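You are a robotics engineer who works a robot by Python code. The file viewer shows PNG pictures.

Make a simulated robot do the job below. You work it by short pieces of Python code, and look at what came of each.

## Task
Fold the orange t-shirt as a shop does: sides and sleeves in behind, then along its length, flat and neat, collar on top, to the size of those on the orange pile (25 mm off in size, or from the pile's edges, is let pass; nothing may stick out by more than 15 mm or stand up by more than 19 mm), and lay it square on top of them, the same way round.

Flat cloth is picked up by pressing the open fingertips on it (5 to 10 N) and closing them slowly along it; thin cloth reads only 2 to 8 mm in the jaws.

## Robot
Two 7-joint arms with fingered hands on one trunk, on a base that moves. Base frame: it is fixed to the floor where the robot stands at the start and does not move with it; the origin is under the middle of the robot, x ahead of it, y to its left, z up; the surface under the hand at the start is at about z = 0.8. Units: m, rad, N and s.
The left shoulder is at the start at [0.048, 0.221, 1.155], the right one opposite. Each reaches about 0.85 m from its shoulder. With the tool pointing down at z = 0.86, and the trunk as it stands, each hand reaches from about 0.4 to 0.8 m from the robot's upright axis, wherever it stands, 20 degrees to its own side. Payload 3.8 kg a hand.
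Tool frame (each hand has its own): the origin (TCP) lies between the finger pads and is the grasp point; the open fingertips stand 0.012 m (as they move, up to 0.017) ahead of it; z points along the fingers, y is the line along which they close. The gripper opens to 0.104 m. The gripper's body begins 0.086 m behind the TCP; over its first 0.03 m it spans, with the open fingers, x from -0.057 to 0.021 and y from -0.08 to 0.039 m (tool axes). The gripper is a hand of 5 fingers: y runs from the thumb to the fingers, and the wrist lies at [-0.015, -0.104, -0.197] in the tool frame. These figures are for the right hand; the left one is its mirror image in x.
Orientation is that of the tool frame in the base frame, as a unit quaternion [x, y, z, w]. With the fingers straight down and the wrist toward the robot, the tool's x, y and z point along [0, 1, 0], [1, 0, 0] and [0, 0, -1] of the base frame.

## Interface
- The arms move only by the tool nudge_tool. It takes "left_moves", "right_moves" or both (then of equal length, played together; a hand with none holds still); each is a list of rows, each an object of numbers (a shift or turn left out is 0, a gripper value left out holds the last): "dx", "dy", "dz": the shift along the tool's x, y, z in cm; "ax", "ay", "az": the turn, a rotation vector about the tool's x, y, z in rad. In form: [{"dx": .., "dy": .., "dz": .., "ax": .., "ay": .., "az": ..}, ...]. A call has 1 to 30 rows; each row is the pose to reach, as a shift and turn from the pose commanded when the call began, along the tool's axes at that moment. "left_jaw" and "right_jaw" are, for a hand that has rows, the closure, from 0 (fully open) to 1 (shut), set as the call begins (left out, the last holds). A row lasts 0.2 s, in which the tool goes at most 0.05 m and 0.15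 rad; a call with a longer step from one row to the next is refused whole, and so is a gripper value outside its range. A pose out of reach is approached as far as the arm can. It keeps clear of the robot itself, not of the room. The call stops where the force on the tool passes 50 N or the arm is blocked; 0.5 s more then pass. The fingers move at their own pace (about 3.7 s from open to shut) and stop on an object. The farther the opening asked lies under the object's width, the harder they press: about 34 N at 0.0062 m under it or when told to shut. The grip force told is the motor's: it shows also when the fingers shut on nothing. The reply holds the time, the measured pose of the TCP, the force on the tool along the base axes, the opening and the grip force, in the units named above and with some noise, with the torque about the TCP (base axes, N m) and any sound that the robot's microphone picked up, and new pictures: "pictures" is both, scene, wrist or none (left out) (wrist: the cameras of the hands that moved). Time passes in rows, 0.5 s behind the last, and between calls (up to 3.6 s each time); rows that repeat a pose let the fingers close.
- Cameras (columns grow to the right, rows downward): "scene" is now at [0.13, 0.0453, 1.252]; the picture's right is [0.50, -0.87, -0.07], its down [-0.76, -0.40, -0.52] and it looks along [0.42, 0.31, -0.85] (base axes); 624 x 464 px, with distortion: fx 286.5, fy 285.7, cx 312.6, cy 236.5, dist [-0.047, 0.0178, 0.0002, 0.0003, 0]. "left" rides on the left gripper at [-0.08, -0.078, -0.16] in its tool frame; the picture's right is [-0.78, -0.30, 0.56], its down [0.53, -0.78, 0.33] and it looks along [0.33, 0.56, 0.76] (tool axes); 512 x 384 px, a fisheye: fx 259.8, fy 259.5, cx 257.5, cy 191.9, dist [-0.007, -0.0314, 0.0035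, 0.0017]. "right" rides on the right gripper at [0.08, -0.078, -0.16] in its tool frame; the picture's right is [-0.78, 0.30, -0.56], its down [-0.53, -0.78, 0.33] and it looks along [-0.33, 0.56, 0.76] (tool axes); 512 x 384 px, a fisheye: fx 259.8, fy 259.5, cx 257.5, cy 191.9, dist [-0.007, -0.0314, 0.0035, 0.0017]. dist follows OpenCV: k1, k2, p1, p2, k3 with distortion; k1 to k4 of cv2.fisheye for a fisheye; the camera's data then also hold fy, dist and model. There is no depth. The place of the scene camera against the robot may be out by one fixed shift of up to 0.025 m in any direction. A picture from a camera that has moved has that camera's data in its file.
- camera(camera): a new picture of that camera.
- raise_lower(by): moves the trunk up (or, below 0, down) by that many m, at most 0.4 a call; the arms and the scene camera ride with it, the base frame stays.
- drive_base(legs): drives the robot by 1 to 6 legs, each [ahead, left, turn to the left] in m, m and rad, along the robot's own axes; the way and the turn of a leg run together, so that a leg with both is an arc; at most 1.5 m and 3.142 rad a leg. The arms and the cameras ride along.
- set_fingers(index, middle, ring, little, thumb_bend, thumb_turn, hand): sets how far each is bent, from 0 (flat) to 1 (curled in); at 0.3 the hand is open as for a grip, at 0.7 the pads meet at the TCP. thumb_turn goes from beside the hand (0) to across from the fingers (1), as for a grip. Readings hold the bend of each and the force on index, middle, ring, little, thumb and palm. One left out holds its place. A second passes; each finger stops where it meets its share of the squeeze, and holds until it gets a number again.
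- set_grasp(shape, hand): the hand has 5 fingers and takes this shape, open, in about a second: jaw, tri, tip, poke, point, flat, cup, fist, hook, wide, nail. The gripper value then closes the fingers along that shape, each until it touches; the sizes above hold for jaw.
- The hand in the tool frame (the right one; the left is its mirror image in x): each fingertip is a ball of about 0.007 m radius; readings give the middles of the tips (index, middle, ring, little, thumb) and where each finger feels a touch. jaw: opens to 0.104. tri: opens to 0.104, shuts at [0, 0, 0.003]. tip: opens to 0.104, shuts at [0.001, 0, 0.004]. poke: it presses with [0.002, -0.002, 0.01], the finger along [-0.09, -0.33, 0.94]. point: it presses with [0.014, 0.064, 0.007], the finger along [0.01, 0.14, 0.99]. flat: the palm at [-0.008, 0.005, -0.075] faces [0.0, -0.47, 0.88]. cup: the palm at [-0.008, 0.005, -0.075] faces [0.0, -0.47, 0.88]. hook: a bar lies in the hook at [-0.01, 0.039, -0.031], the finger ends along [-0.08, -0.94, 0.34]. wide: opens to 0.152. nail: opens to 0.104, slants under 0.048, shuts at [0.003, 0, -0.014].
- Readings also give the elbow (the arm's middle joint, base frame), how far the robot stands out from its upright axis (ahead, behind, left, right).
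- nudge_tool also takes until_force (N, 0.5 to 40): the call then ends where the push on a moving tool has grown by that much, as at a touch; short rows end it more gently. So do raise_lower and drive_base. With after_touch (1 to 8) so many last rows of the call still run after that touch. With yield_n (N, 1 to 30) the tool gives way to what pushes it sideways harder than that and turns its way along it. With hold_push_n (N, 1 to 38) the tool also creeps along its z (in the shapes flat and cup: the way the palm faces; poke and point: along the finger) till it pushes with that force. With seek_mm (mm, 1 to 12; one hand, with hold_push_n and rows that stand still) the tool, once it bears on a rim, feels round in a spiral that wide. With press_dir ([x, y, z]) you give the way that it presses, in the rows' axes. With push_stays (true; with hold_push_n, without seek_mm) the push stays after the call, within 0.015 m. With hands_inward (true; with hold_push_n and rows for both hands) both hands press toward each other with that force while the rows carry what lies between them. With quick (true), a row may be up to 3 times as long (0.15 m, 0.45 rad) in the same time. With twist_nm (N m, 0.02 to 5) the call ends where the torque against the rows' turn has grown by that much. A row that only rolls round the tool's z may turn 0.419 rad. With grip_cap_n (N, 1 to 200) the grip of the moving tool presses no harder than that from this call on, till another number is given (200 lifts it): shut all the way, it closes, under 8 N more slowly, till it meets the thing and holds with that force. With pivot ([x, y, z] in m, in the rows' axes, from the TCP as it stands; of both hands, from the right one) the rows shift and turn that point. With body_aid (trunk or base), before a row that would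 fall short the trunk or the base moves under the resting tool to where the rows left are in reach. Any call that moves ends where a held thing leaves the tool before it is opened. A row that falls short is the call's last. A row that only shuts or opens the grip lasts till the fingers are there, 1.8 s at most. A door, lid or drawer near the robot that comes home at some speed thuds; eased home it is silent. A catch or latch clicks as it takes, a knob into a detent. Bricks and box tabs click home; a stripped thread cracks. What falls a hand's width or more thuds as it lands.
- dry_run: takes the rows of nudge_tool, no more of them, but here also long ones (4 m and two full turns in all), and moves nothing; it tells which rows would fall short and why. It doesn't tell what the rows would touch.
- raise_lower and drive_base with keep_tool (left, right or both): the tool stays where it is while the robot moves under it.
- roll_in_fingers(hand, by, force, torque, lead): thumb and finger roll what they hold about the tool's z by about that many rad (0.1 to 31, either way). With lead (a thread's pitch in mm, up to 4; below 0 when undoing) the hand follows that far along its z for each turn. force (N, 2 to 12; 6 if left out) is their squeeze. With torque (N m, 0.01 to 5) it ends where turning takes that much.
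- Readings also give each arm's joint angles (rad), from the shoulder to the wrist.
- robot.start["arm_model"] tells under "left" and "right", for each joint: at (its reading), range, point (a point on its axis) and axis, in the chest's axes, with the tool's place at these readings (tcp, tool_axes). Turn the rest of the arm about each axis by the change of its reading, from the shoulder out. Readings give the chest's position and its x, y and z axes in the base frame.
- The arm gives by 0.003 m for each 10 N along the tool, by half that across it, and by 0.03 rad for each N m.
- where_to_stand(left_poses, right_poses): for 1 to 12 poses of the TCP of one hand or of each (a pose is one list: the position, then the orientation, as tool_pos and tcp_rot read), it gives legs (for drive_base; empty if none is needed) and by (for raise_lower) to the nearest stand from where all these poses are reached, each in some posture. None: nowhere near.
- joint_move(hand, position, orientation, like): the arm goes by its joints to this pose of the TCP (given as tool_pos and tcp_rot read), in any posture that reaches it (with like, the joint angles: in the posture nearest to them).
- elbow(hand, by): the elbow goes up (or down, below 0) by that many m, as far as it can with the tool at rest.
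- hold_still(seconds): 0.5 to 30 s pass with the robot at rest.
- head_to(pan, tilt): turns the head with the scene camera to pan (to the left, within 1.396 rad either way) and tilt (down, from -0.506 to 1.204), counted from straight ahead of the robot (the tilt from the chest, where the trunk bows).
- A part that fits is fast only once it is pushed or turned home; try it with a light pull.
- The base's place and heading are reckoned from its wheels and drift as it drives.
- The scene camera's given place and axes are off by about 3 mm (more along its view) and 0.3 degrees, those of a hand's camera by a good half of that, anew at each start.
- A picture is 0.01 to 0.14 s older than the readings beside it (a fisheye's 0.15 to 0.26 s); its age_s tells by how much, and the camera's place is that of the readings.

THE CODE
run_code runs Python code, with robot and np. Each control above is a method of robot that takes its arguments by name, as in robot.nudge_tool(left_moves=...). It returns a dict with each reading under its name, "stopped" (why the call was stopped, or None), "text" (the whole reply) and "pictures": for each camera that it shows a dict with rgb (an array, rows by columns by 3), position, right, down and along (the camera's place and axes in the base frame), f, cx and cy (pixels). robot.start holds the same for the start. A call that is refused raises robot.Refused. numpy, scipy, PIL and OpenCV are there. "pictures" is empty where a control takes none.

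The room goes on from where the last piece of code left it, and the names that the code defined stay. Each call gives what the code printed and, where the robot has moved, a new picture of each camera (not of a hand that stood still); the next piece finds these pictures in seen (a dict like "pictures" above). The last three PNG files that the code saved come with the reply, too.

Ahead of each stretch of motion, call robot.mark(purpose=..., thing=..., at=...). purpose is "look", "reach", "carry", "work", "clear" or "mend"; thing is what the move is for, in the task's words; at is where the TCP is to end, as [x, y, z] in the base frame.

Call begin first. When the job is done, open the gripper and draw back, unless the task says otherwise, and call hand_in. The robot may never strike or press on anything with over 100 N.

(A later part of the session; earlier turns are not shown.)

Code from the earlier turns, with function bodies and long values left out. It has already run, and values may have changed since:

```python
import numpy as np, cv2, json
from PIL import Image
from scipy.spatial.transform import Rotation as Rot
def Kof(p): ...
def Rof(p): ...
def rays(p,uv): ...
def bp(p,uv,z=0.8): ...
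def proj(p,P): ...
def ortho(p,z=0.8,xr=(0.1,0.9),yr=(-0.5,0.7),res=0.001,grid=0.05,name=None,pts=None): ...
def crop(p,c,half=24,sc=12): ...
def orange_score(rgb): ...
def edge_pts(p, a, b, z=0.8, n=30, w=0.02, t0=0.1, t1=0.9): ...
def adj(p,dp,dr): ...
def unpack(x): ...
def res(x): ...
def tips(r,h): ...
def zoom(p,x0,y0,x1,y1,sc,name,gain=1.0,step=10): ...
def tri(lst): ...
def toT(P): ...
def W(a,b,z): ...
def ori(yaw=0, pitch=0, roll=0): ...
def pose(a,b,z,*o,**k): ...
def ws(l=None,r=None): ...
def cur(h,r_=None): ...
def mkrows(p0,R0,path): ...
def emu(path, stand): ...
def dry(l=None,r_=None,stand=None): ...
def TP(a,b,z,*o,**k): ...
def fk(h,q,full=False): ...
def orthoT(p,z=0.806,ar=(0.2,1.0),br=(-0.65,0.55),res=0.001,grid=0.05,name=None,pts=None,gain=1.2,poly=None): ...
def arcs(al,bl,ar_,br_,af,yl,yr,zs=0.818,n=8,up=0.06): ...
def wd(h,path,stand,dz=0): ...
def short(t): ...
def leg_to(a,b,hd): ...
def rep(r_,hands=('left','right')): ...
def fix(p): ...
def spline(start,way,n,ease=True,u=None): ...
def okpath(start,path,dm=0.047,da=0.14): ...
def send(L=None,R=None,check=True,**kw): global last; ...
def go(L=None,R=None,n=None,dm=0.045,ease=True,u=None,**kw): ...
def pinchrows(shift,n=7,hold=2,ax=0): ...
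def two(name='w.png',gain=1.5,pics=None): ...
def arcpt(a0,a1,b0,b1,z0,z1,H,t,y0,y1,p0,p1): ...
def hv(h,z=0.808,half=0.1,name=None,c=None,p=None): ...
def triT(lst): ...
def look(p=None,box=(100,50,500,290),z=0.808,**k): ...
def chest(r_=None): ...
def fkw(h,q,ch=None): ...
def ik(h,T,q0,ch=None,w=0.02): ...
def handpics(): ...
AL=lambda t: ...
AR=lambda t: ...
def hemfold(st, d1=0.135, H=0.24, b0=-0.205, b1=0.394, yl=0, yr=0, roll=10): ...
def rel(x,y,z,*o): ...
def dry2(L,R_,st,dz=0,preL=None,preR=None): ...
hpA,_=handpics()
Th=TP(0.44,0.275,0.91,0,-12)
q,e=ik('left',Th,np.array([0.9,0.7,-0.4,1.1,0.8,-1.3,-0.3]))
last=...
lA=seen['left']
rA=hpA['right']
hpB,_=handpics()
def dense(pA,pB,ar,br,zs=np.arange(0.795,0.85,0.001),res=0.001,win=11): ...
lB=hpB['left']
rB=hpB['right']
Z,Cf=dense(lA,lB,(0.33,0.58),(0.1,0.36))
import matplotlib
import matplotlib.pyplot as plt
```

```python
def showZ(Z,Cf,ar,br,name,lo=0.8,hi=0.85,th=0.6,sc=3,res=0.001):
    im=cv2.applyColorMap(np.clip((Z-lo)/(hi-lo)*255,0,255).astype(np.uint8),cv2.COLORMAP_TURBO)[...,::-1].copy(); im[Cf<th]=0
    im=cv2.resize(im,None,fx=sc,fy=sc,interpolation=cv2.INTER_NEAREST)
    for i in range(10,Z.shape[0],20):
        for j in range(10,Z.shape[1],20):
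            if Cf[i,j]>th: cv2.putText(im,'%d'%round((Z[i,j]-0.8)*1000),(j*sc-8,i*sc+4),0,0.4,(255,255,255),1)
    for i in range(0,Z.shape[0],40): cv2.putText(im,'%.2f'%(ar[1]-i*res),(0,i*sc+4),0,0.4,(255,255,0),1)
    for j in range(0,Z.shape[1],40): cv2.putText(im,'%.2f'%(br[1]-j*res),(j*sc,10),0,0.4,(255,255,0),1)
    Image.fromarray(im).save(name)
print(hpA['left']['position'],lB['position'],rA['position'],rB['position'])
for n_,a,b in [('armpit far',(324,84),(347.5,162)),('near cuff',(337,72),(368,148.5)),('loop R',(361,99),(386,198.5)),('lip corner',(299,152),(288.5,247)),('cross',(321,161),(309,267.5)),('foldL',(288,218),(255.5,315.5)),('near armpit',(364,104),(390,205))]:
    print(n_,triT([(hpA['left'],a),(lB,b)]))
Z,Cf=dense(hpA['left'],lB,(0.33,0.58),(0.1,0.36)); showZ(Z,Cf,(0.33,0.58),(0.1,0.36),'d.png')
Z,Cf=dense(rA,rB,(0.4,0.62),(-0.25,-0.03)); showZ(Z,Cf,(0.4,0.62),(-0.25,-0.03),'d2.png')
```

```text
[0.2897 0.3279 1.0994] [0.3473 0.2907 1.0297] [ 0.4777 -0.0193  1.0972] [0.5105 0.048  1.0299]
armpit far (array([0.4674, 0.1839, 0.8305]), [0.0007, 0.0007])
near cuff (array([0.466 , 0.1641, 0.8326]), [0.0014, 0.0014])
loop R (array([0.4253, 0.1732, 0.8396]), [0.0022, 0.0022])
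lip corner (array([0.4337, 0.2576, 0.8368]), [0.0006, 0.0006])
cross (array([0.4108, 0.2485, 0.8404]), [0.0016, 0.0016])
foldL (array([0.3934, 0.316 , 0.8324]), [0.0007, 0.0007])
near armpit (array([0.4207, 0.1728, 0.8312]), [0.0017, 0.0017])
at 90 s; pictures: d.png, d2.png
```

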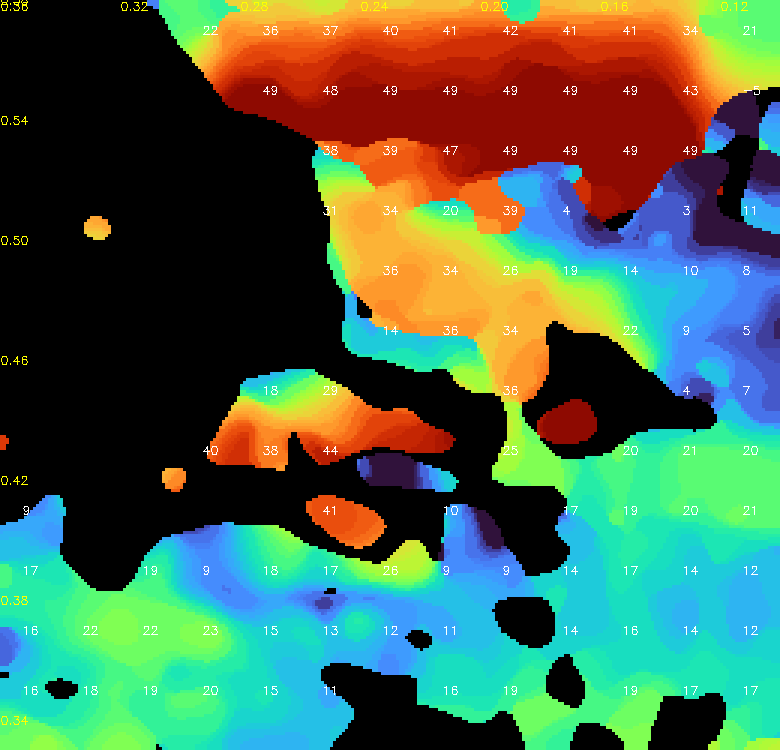

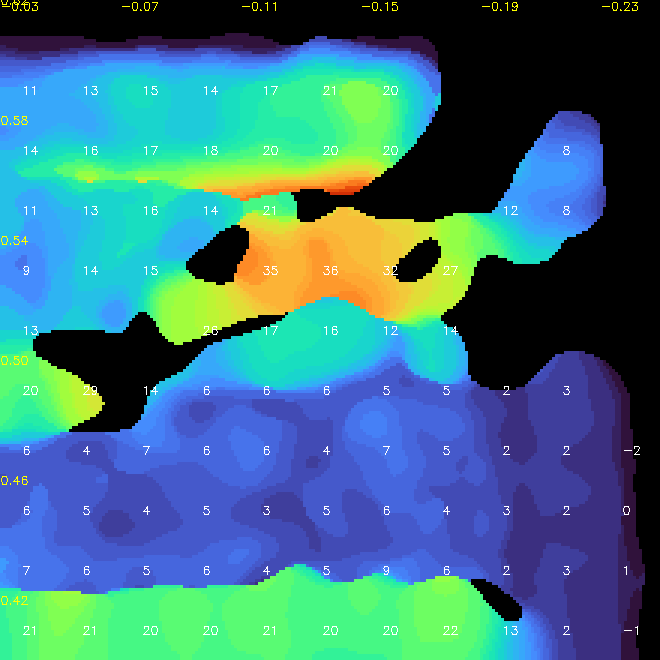

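```python
robot.mark(purpose="mend",thing="turned-back sleeve tip and hem corner of the orange t-shirt",at=list(W(0.31,0.266,0.89)))
def FP(af,b,zb,pitch=-20,w=0.07,yaw=0):
    # TCP pose that puts the finger balls' middle at af and their bottom at zb
    R=ori(yaw,pitch); return (W(af,b,zb+0.007)-R@np.array([0,w/2+0.0075,0.004]),R)
L=[FP(0.473,0.266,0.838,-17,0.05),FP(0.475,0.266,0.836,-20),FP(0.475,0.266,0.834),FP(0.474,0.266,0.828)]+[FP(a,0.266,z_) for a,z_ in [(0.470,0.821),(0.460,0.818),(0.447,0.818),(0.433,0.818),(0.419,0.818),(0.405,0.819),(0.391,0.820),(0.377,0.822),(0.364,0.825),(0.353,0.831),(0.346,0.845),(0.345,0.868),(0.35,0.89)]]
R_=[FP(0.566,-0.168,0.838,-17,0.05),FP(0.569,-0.168,0.836,-20),FP(0.569,-0.168,0.834),FP(0.568,-0.168,0.827)]+[FP(a,-0.168,z_) for a,z_ in [(0.564,0.819),(0.555,0.815),(0.543,0.814),(0.530,0.814),(0.517,0.814),(0.504,0.814),(0.491,0.814),(0.478,0.815),(0.466,0.817),(0.456,0.824),(0.451,0.84),(0.452,0.865),(0.46,0.89)]]
send(L,R_,left_jaw=0.33,right_jaw=0.33)
hp,_=handpics()
p=look(box=(160,100,540,360),ar=(0.2,0.85),z=0.815)
```

```text
t 93.4 stopped None base [-0.005 -0.204] 20.2 chest [0.043, -0.2033, 1.2215]
left T [0.3108 0.2661 0.9158] F [0.3, 0.2, -0.5] w 0.0694 gf 0.0 ff [0.0, 0.1, 0.0, 0.0, 0.0, 0.1] q [0.452, 0.911, -0.265, 1.796, 1.004, -1.56, 0.005]
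right T [ 0.4209 -0.1678  0.9152] F [0.3, 0.1, -0.4] w 0.0686 gf 0.1 ff [0.1, 0.1, 0.1, 0.1, 0.0, 0.1] q [1.368, 0.819, -1.525, 2.054, -2.107, 1.531, -1.541]
["left joints allow a turn about the tool's z of: [1.92, -3.142]", "right joints allow a turn about the tool's z of: [5.061, -1.047]"]
at 93 s; pictures: scene, right, left, z1.png, o2.png
```

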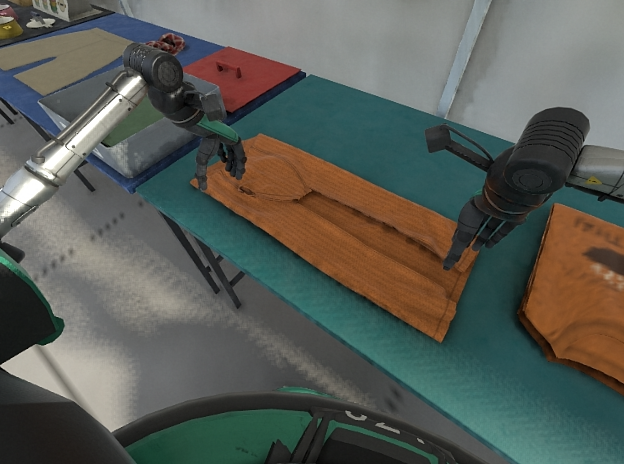

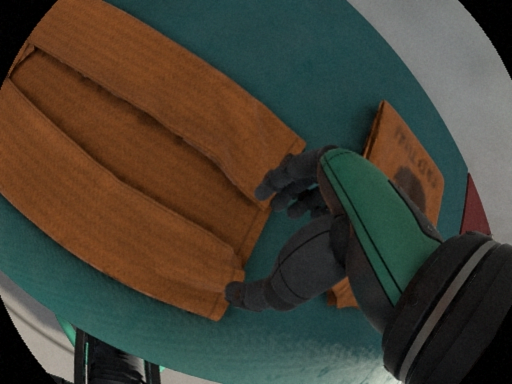

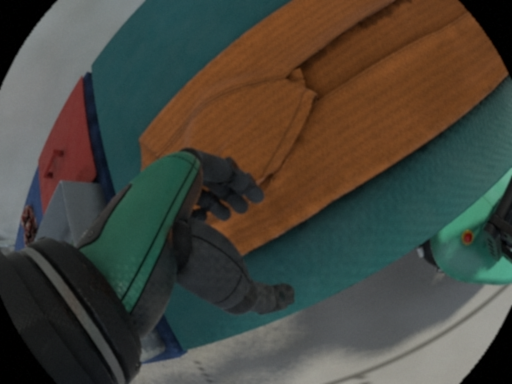

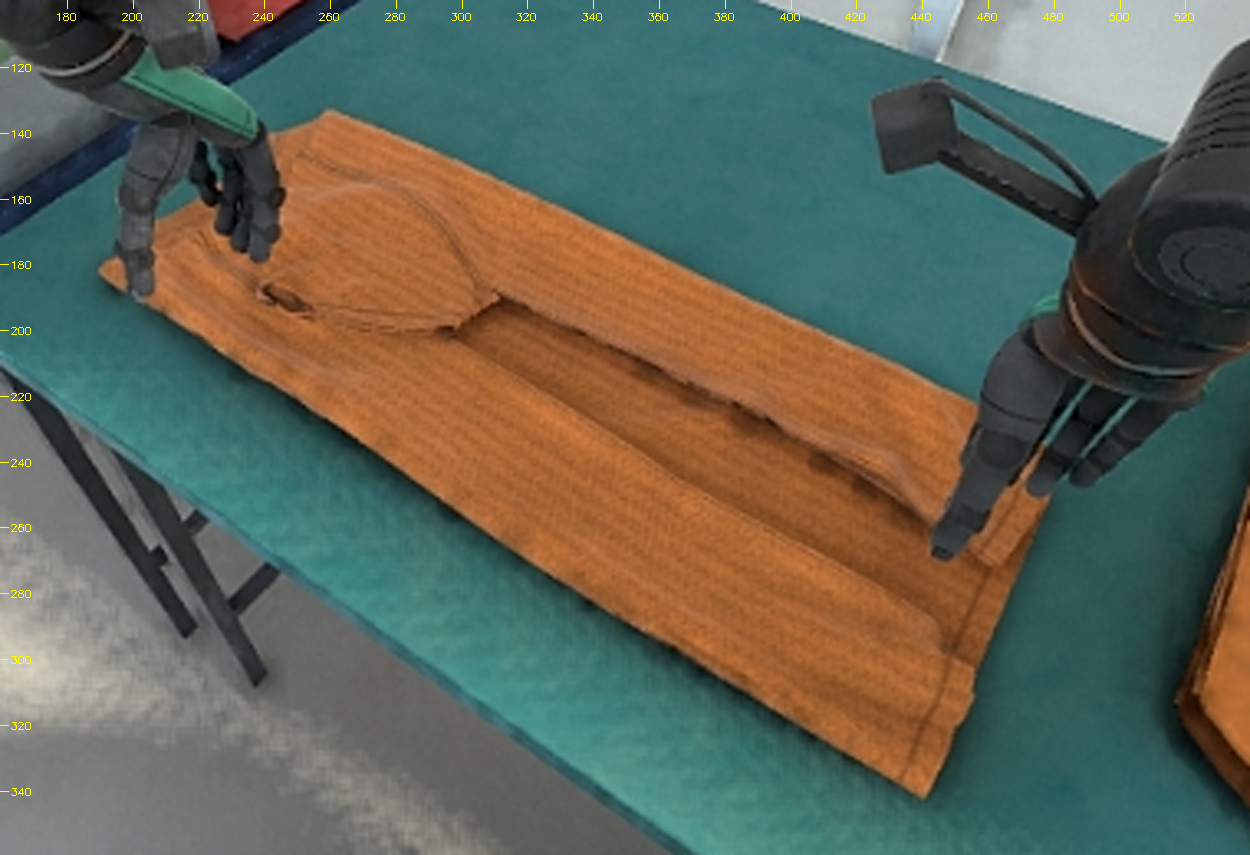

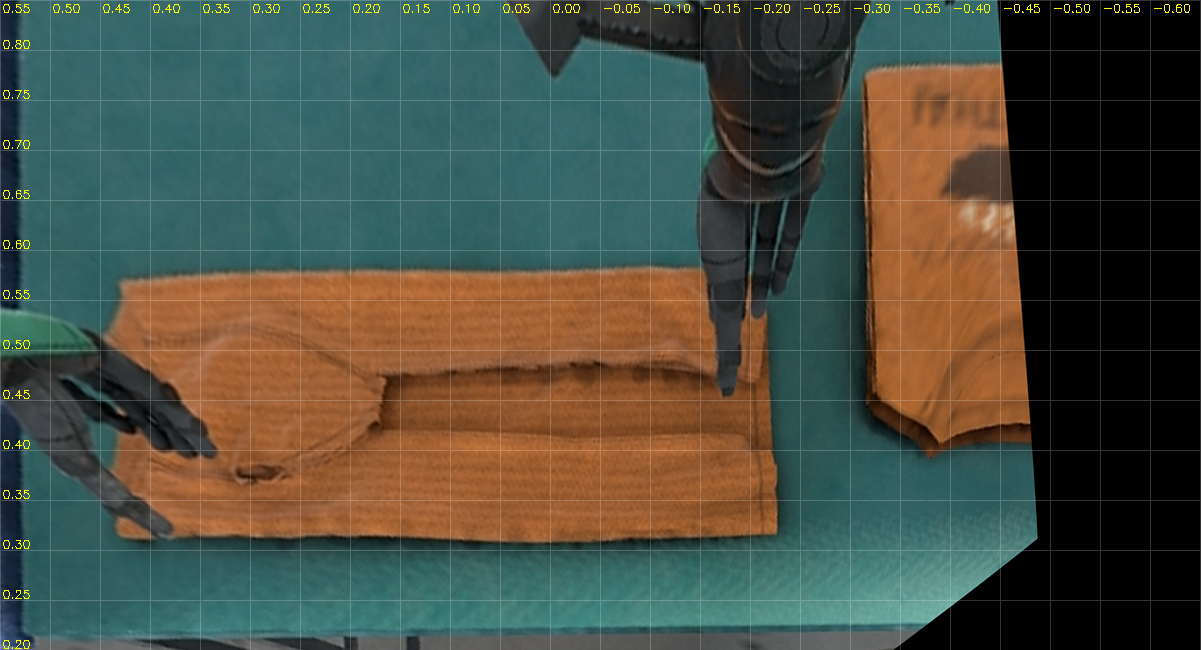

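```python
L0,R0=hemfold(None,d1=0.125,roll=5)
for via in ([TP(0.33,0.15,0.91,0,-10),TP(0.335,-0.05,0.89,0,-3)],[TP(0.28,0.15,0.89,0,-5),TP(0.3,-0.05,0.87,0,0)]):
    print(short(dry(via+L0,[TP(0.5,-0.19,0.91,0,-10),TP(0.55,-0.2,0.9,0,-3)]+R0)))
print(toT(bp(hp['right'],[(220,321),(306,145)],0.812)))
```

```text
every row is in reach
every row is in reach
[[ 0.3244 -0.2287]
 [ 0.5774 -0.2192]]
at 93 s; pictures: scene
```

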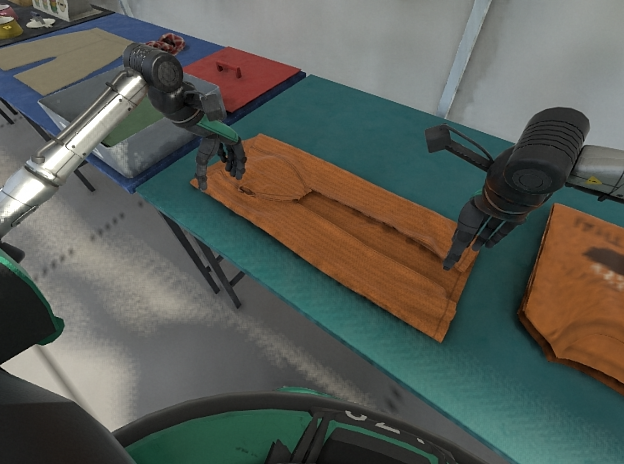

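```python
robot.mark(purpose="reach",thing="hem corners of the orange t-shirt",at=list(W(0.333,-0.211,0.85)))
go([TP(0.32,0.15,0.91,0,-10),TP(0.33,-0.08,0.89,0,-3),TP(0.333,-0.211,0.85,0,0.5)],[TP(0.51,-0.185,0.905,0,-10),TP(0.555,-0.197,0.88,0,-3),TP(0.568,-0.201,0.85,0,0)],n=16,left_jaw=0.665,right_jaw=0.665)
hp,_=handpics()
Image.fromarray(np.hstack([hv('left',z=0.811,p=hp['left']),hv('right',z=0.811,p=hp['right'])])).save('h.png')
p=look(box=(160,100,540,360),ar=(0.2,0.85),z=0.815)
```

```text
t 97.0 stopped None base [-0.005 -0.204] 20.2 chest [0.0431, -0.2037, 1.2216]
left T [ 0.332  -0.2109  0.8478] F [0.2, 0.2, -0.6] w 0.035 gf 0.1 ff [0.0, 0.0, 0.0, 0.0, 0.0, 0.0] q [0.361, 0.11, -1.176, 1.983, -0.18, -1.56, 0.836]
right T [ 0.5685 -0.2014  0.851 ] F [0.4, -0.4, 0.3] w 0.0353 gf 0.0 ff [0.0, 0.0, 0.0, 0.1, 0.1, 0.0] q [1.288, 0.829, -1.625, 1.756, -2.545, 1.213, -1.609]
["left joints allow a turn about the tool's z of: [2.269, -0.698]", "right joints allow a turn about the tool's z of: [2.269, -0.873]"]
at 97 s; pictures: scene, right, left, h.png, z1.png, o2.png
```

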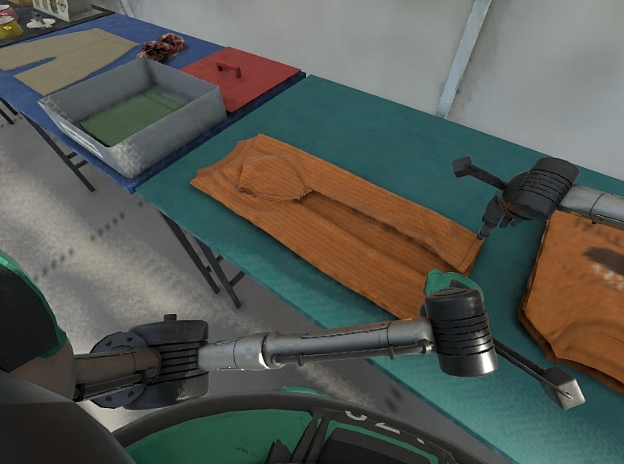

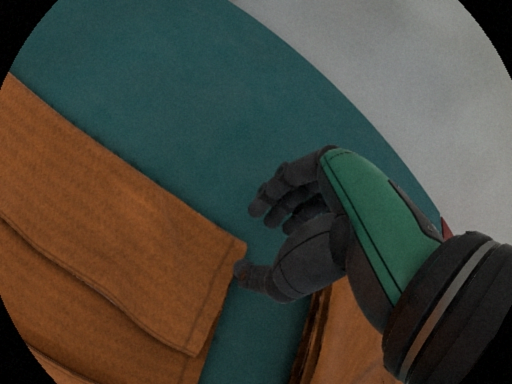

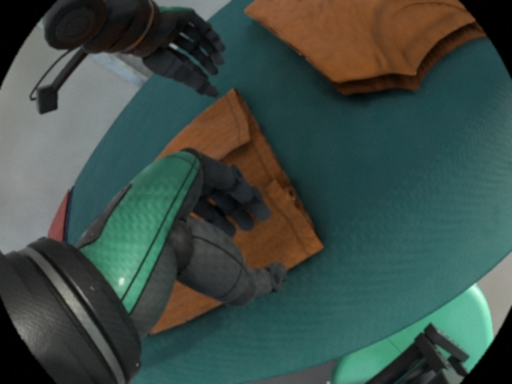

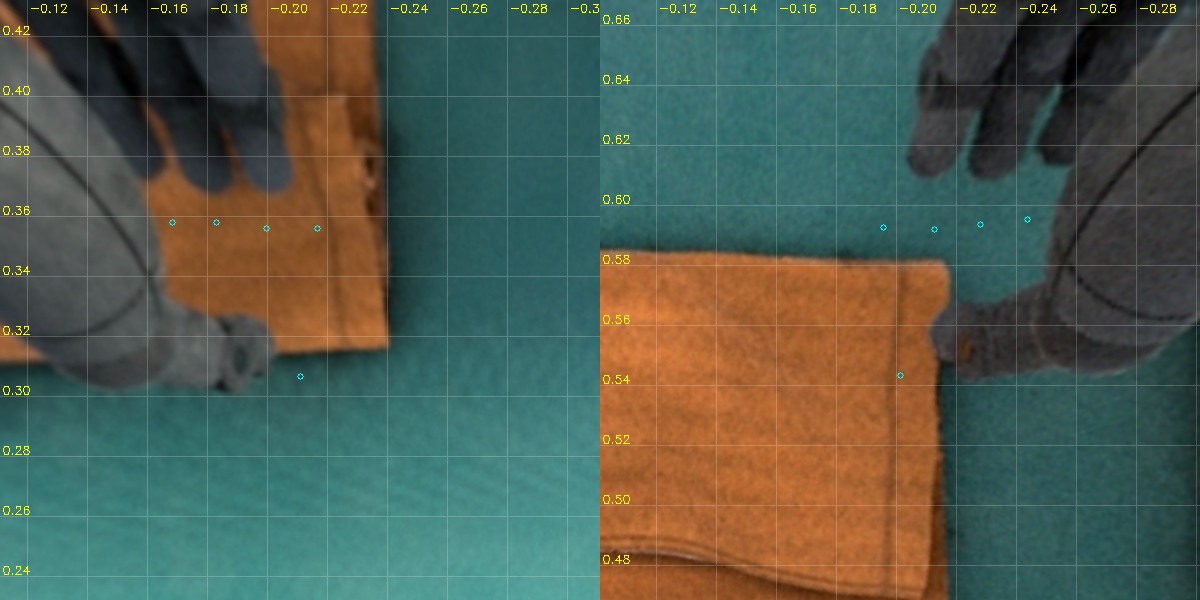

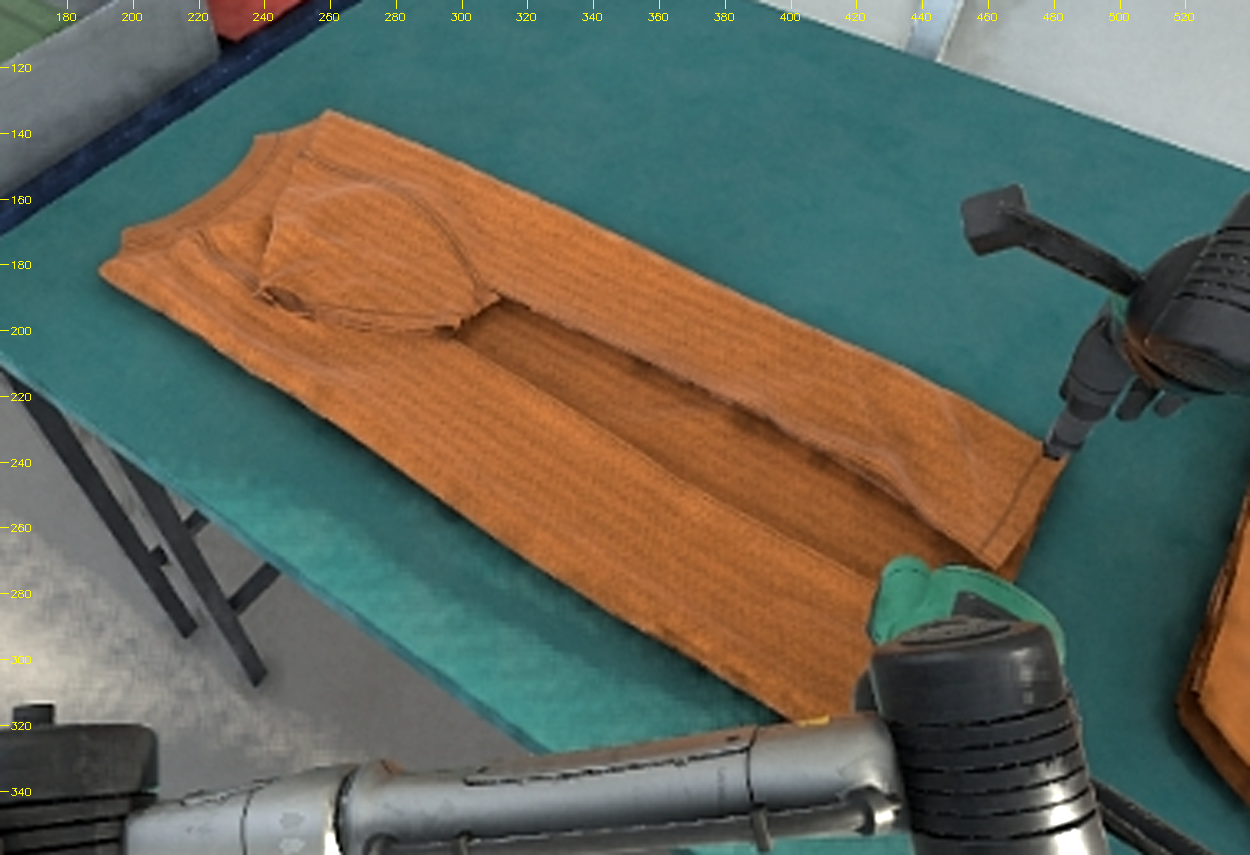

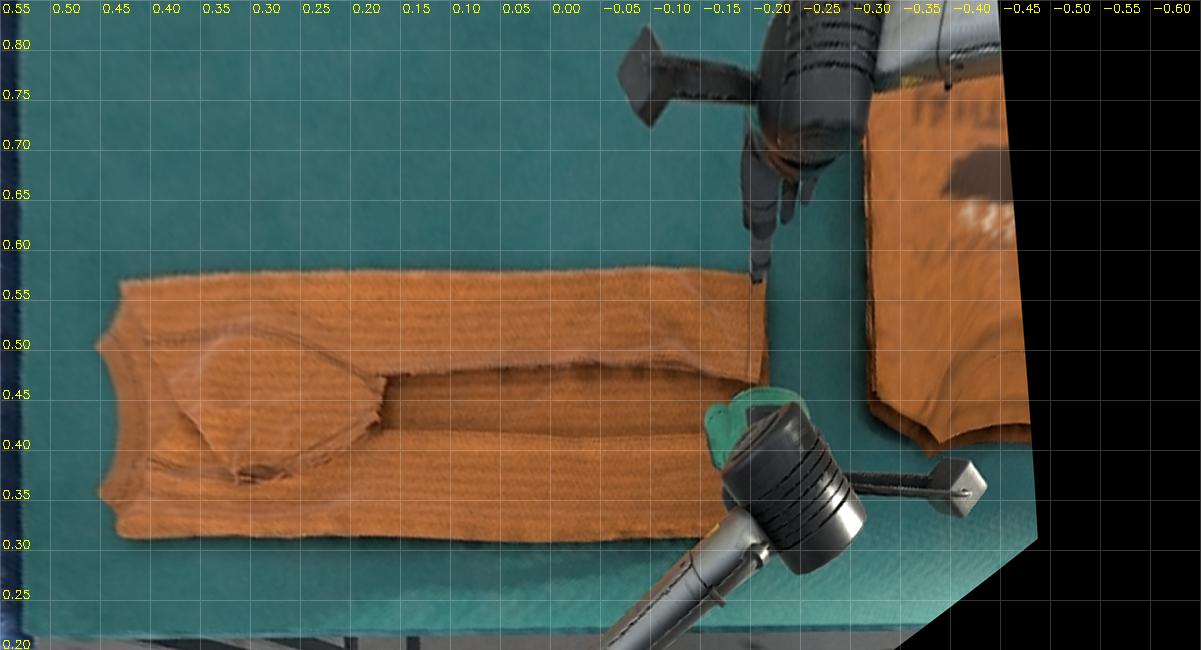

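```python
print(toT(np.array(last['left_elbow'])),last['left_elbow'][2])
zs=[0.84,0.831,0.825,0.821,0.818,0.815,0.812,0.809]
send([TP(0.329,-0.222,z_,0,0.3) for z_ in zs],[TP(0.568,-0.199,z_,0,0) for z_ in zs],until_force=3)
robot.mark(purpose="work",thing="hem corners of the orange t-shirt",at=list(W(0.345,-0.222,0.815)))
last=robot.nudge_tool(left_moves=[{}]*4,right_moves=[{}]*4,hold_push_n=6,pictures='wrist'); rep(last)
print(last['left_moment'],last['right_moment'],last['left_elbow']); two(gain=1.8)
```

```text
[0.035  0.0506] 0.9409
t 99.7 stopped stopped in row 8 (left hand): the force on the tool changed by as much as was asked; the commanded pose now lies on the row's line, as far along as the tool got base [-0.005 -0.204] 20.2 chest [0.0428, -0.2035, 1.2217]
left T [ 0.3293 -0.2219  0.8164] F [-0.1, 0.5, 1.4] w 0.0356 gf 0.0 ff [0.0, 0.0, 0.1, 0.1, 0.0, 0.0] q [0.34, 0.117, -1.218, 1.909, -0.215, -1.471, 0.894]
right T [ 0.5682 -0.1986  0.815 ] F [0.9, 0.0, 1.1] w 0.0354 gf 0.0 ff [0.0, 0.0, 0.1, 0.1, 0.0, 0.0] q [1.234, 0.782, -1.648, 1.679, -2.599, 1.166, -1.566]
["left joints allow a turn about the tool's z of: [2.269, -0.698]", "right joints allow a turn about the tool's z of: [2.094, -0.873]", "stopped in row 8 (left hand): the force on the tool changed by as much as was asked; the commanded pose now lies on the row's line, as far along as the tool got"]
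t 101.0 stopped None base [-0.005 -0.204] 20.2 chest [0.0423, -0.204, 1.2219]
left T [ 0.3292 -0.2223  0.8151] F [0.1, 0.2, 6.0] w 0.0358 gf 0.1 ff [0.1, 0.1, 0.0, 0.0, 0.1, 0.1] q [0.339, 0.119, -1.22, 1.906, -0.218, -1.461, 0.897]
right T [ 0.5683 -0.1983  0.8144] F [0.8, -0.8, 5.4] w 0.0346 gf 0.1 ff [0.1, 0.0, 0.0, 0.0, 0.0, 0.0] q [1.232, 0.778, -1.648, 1.672, -2.597, 1.161, -1.567]
["left joints allow a turn about the tool's z of: [2.269, -0.698]", "right joints allow a turn about the tool's z of: [1.92, -0.873]"]
[0.01, -0.2, -0.01] [-0.01, 0.22, 0.03] [0.013, 0.0559, 0.939]
at 101 s; pictures: scene, right, left, w.png
```

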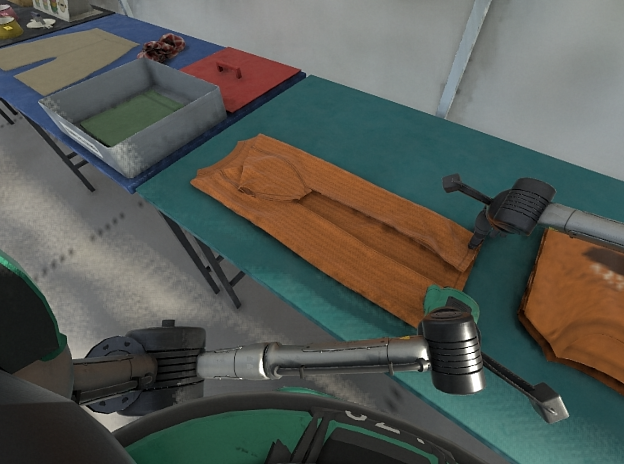

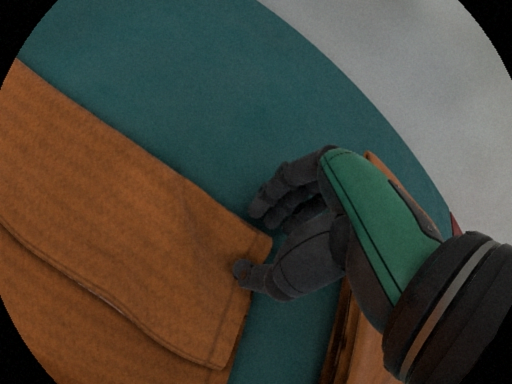

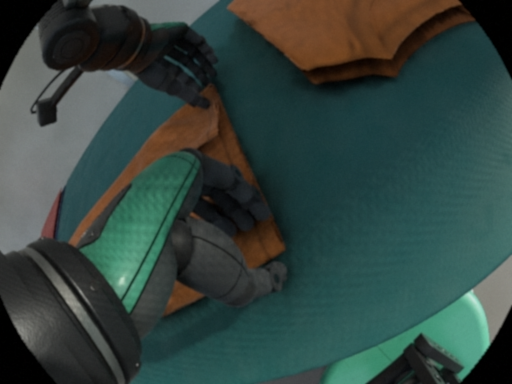

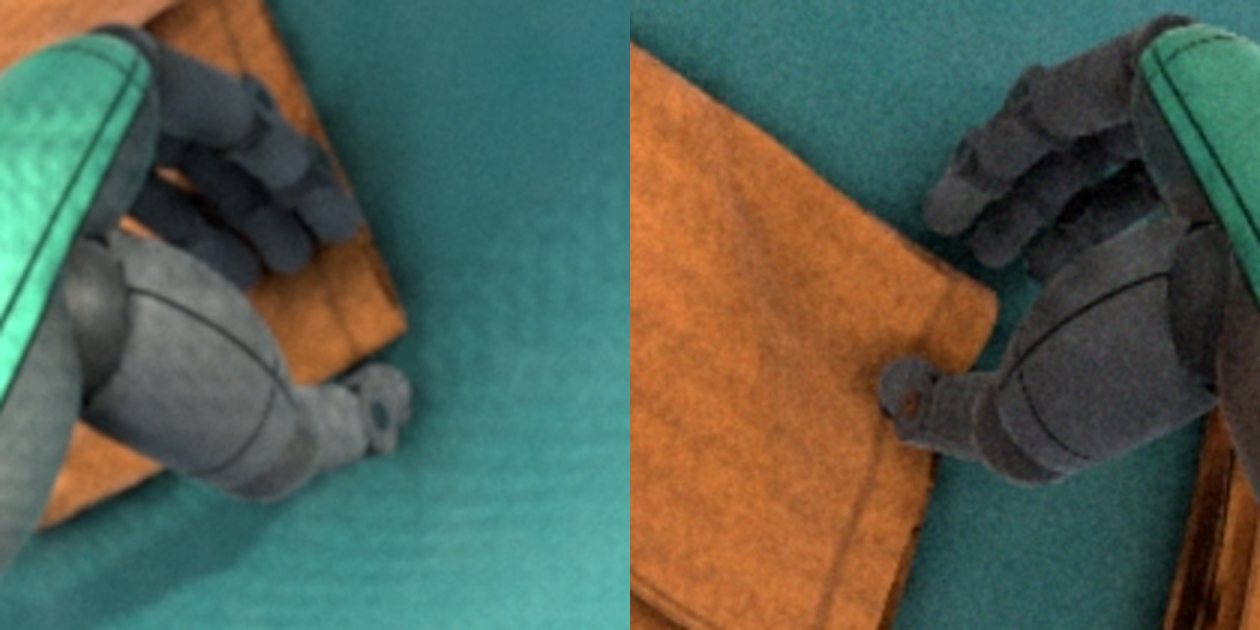

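```python
last=robot.nudge_tool(left_moves=pinchrows(0.016,6,3,ax=-0.015),right_moves=pinchrows(-0.015,6,3,ax=0.015),left_jaw=1,right_jaw=1,hold_push_n=6,grip_cap_n=22); rep(last)
print(last['left_moment'],last['right_moment'],last['left_fingertips'],last['right_fingertips'])
hp,_=handpics(); two(gain=1.8,pics=hp)
```

```text
t 103.2 stopped None base [-0.005 -0.204] 20.2 chest [0.0418, -0.2039, 1.2219]
left T [ 0.3447 -0.2219  0.8153] F [0.6, 0.4, 4.9] w 0.0 gf 22.0 ff [0.0, 0.0, 0.0, 0.1, 0.1, 0.0] q [0.361, 0.094, -1.203, 1.862, -0.206, -1.442, 0.885]
right T [ 0.5531 -0.1971  0.8151] F [0.3, 0.1, 5.6] w 0.0 gf 22.0 ff [0.0, 0.0, 0.0, 0.0, 0.1, 0.0] q [1.225, 0.794, -1.649, 1.724, -2.602, 1.185, -1.546]
["left joints allow a turn about the tool's z of: [2.094, -0.698]", "right joints allow a turn about the tool's z of: [2.094, -0.873]"]
[-0.01, -0.05, -0.01] [-0.02, 0.07, 0.0] [[-0.0072, 0.0025, 0.0044], [0.0109, 0.0006, 0.0033], [0.0285, 0.0, 0.0007], [0.0433, 0.0023, -0.0125], [0.0014, -0.0039, 0.0034]] [[0.0033, 0.0058, 0.004], [-0.0122, 0.006, 0.0066], [-0.0281, 0.0, -0.0008], [-0.0433, 0.0011, -0.0122], [-0.0004, -0.0086, 0.0041]]
at 103 s; pictures: scene, right, left, w.png
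```

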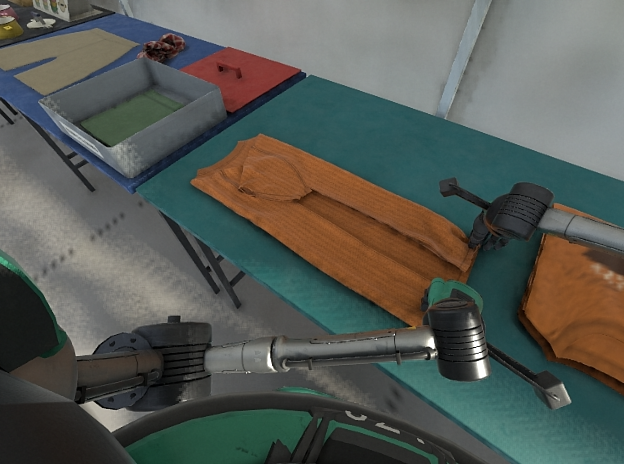

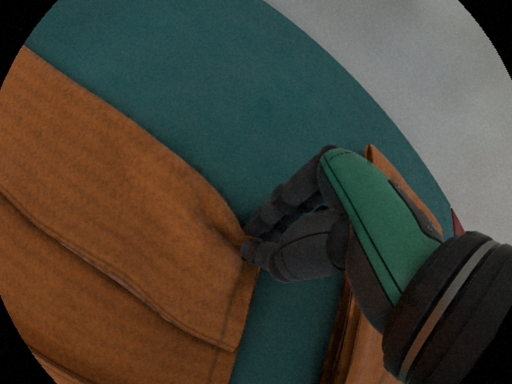

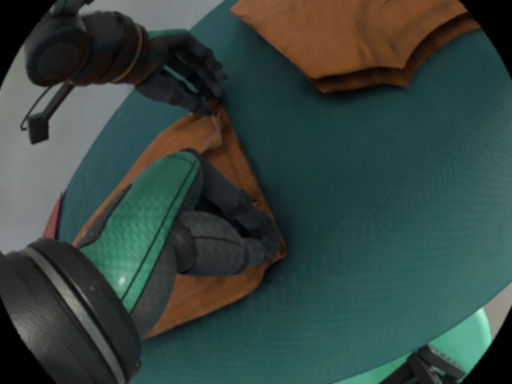

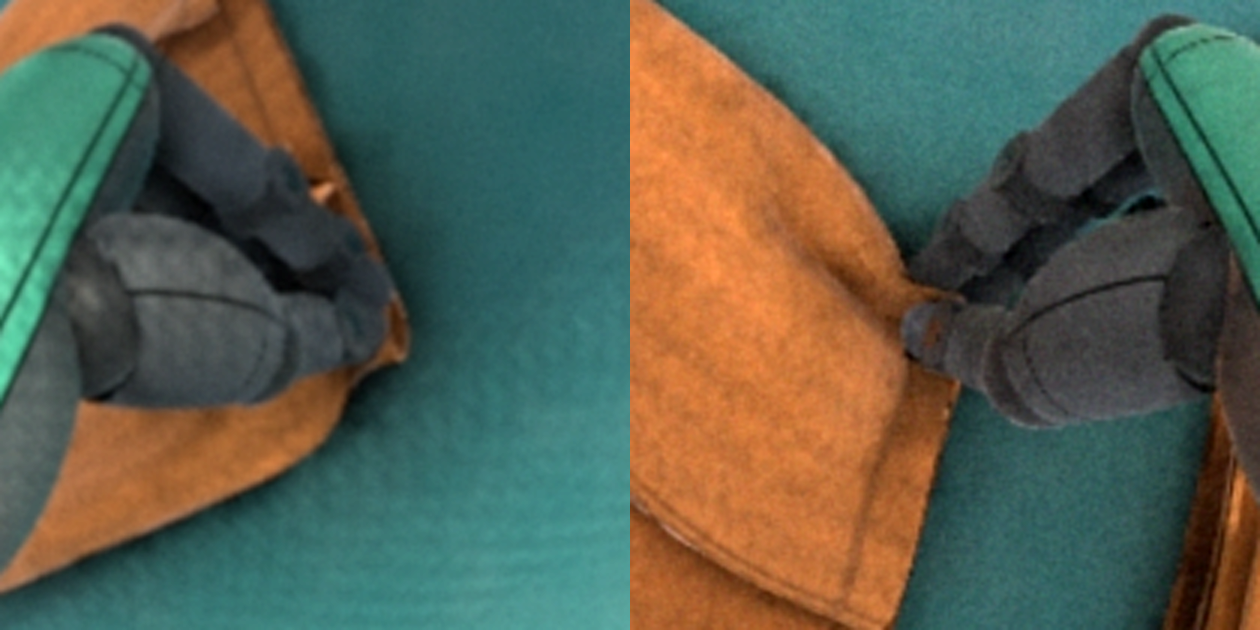

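```python
robot.mark(purpose="work",thing="hem of the orange t-shirt",at=list(W(0.345,-0.097,1.05)))
send([TP(0.3447,-0.222+db,z_,0,1) for db,z_ in [(0,0.821),(0.001,0.832),(0.002,0.846)]],[TP(0.5531,-0.197+db,z_,0,-0.8) for db,z_ in [(0,0.821),(0.001,0.832),(0.002,0.846)]])
hp,_=handpics(); two(gain=1.8,pics=hp)
zoom(hp['left'],130,60,330,350,4,'z1.png',1.8,20)
```

```text
t 104.5 stopped None base [-0.005 -0.204] 20.2 chest [0.0432, -0.2037, 1.2218]
left T [ 0.3456 -0.2195  0.8437] F [0.0, 0.4, -0.4] w 0.0 gf 13.7 ff [0.0, 0.0, 0.1, 0.1, 0.0, 0.0] q [0.379, 0.075, -1.175, 1.922, -0.178, -1.527, 0.843]
right T [ 0.5526 -0.1962  0.8428] F [-0.1, -0.5, -0.1] w 0.0 gf 22.2 ff [0.0, 0.0, 0.0, 0.0, 0.0, 0.0] q [1.269, 0.813, -1.628, 1.778, -2.557, 1.246, -1.578]
["left joints allow a turn about the tool's z of: [2.094, -0.698]", "right joints allow a turn about the tool's z of: [2.269, -0.873]"]
at 104 s; pictures: scene, right, left, w.png, z1.png
```

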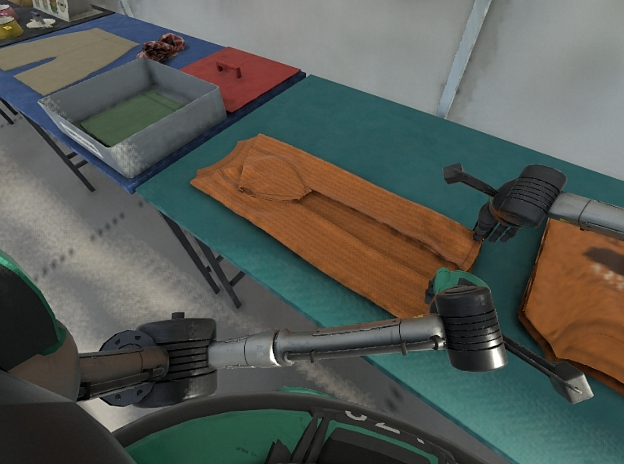

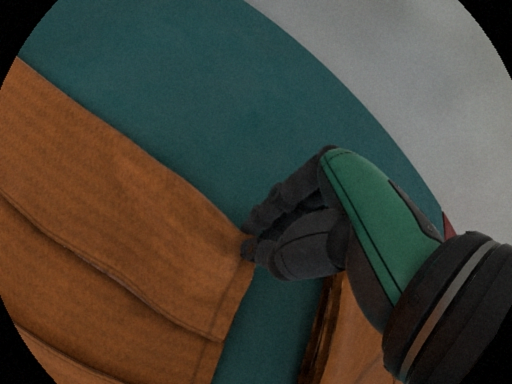

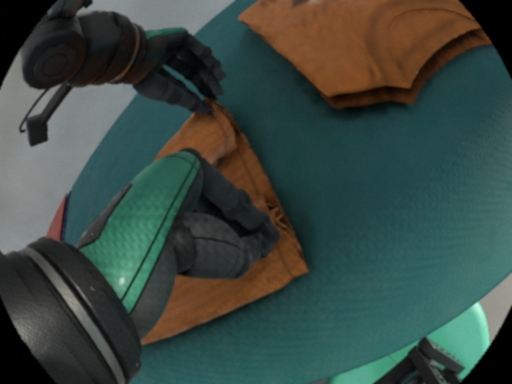

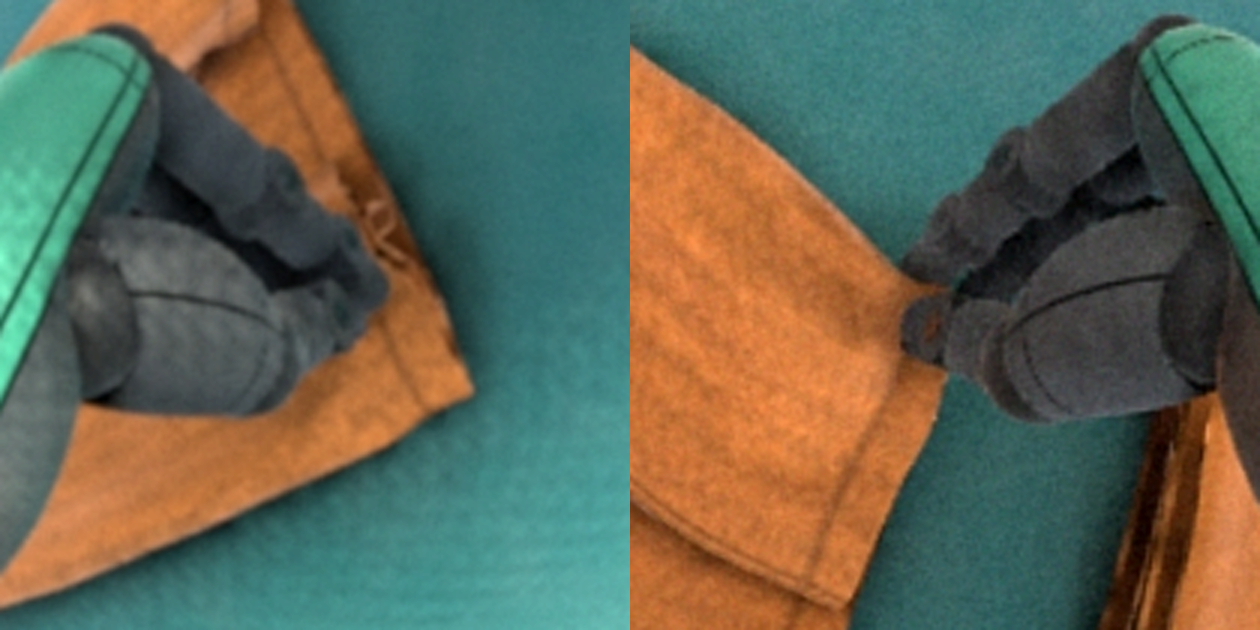

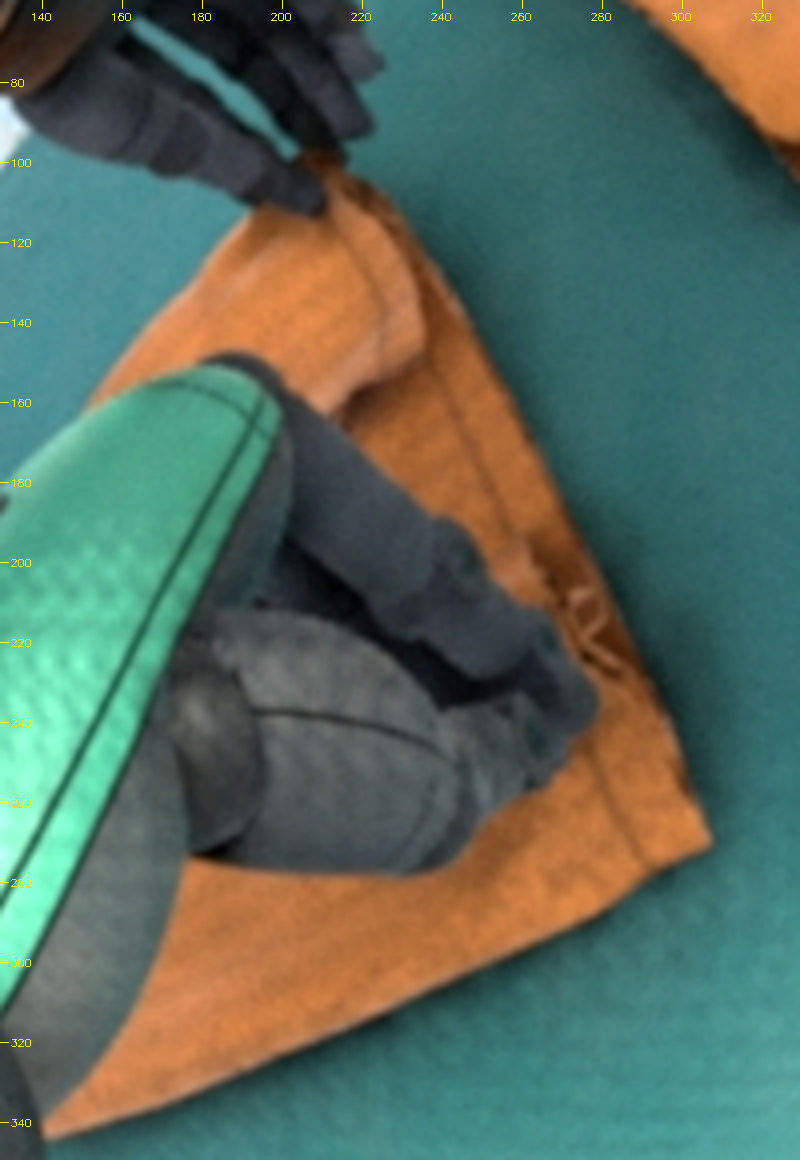

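```python
print(toT(bp(hp['left'],[(307,271),(140,344),(250,300)],0.811)))
robot.mark(purpose="mend",thing="near hem corner of the orange t-shirt",at=list(W(0.35,-0.217,0.816)))
send([TP(0.346,-0.219,0.844,0,1),TP(0.348,-0.218,0.843,0,1),TP(0.349,-0.217,0.84,0,1),TP(0.35,-0.217,0.836,0,1)],None,left_jaw=0.645)
hp,_=handpics(); hv('left',z=0.811,p=hp['left'],name='h.png');
```

```text
[[ 0.3178 -0.2301]
 [ 0.3114  0.0275]
 [ 0.3165 -0.1703]]
t 105.8 stopped None base [-0.005 -0.204] 20.2 chest [0.0431, -0.2036, 1.2218]
left T [ 0.3496 -0.217   0.8351] F [0.1, 0.4, -0.5] w 0.0384 gf 0.0 ff [0.0, 0.0, 0.0, 0.1, 0.0, 0.0] q [0.377, 0.082, -1.169, 1.897, -0.175, -1.497, 0.843]
["left joints allow a turn about the tool's z of: [2.094, -0.698]"]
at 106 s; pictures: scene, left, h.png
```

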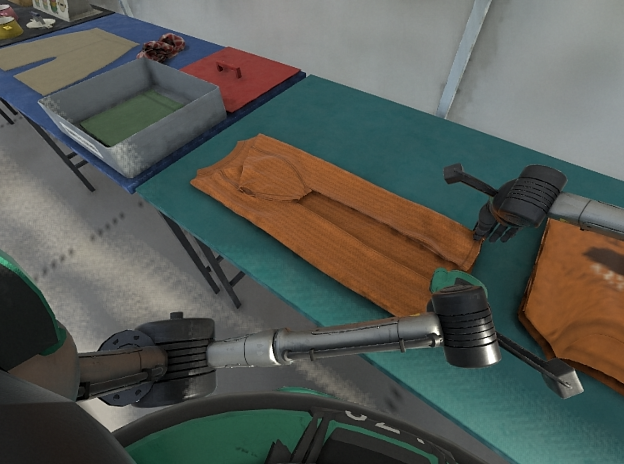

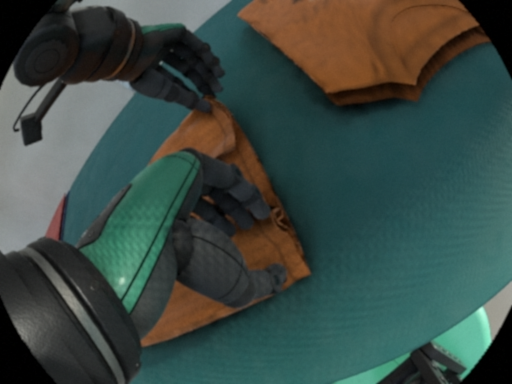

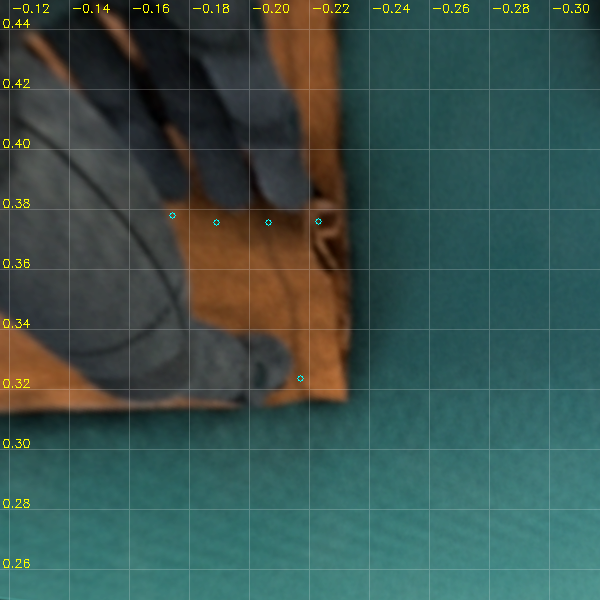

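```python
send([TP(0.351,b_,z_,0,1) for b_,z_ in [(-0.211,0.831),(-0.208,0.825),(-0.208,0.82),(-0.208,0.816),(-0.208,0.813),(-0.208,0.81)]],None,until_force=4)
last=robot.nudge_tool(left_moves=[{}]*3,hold_push_n=8); rep(last,['left']); print(last['left_moment'])
```

```text
t 107.9 stopped stopped in row 6 (left hand): the force on the tool changed by as much as was asked; the commanded pose now lies on the row's line, as far along as the tool got base [-0.005 -0.204] 20.2 chest [0.0431, -0.2038, 1.2218]
left T [ 0.3511 -0.2086  0.816 ] F [-0.4, -0.2, 1.9] w 0.0367 gf 0.0 ff [0.0, 0.0, 0.0, 0.0, 0.1, 0.0] q [0.36, 0.115, -1.166, 1.876, -0.182, -1.431, 0.852]
["left joints allow a turn about the tool's z of: [2.269, -0.698]", "stopped in row 6 (left hand): the force on the tool changed by as much as was asked; the commanded pose now lies on the row's line, as far along as the tool got"]
t 108.9 stopped None base [-0.005 -0.204] 20.2 chest [0.0425, -0.2039, 1.2218]
left T [ 0.3511 -0.2085  0.8146] F [-1.1, 0.4, 7.0] w 0.0383 gf 0.1 ff [0.0, 0.1, 0.0, 0.1, 0.1, 0.0] q [0.356, 0.119, -1.166, 1.873, -0.187, -1.421, 0.857]
["left joints allow a turn about the tool's z of: [2.269, -0.698]"]
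[0.01, -0.23, 0.0]
at 109 s; pictures: scene, left
```

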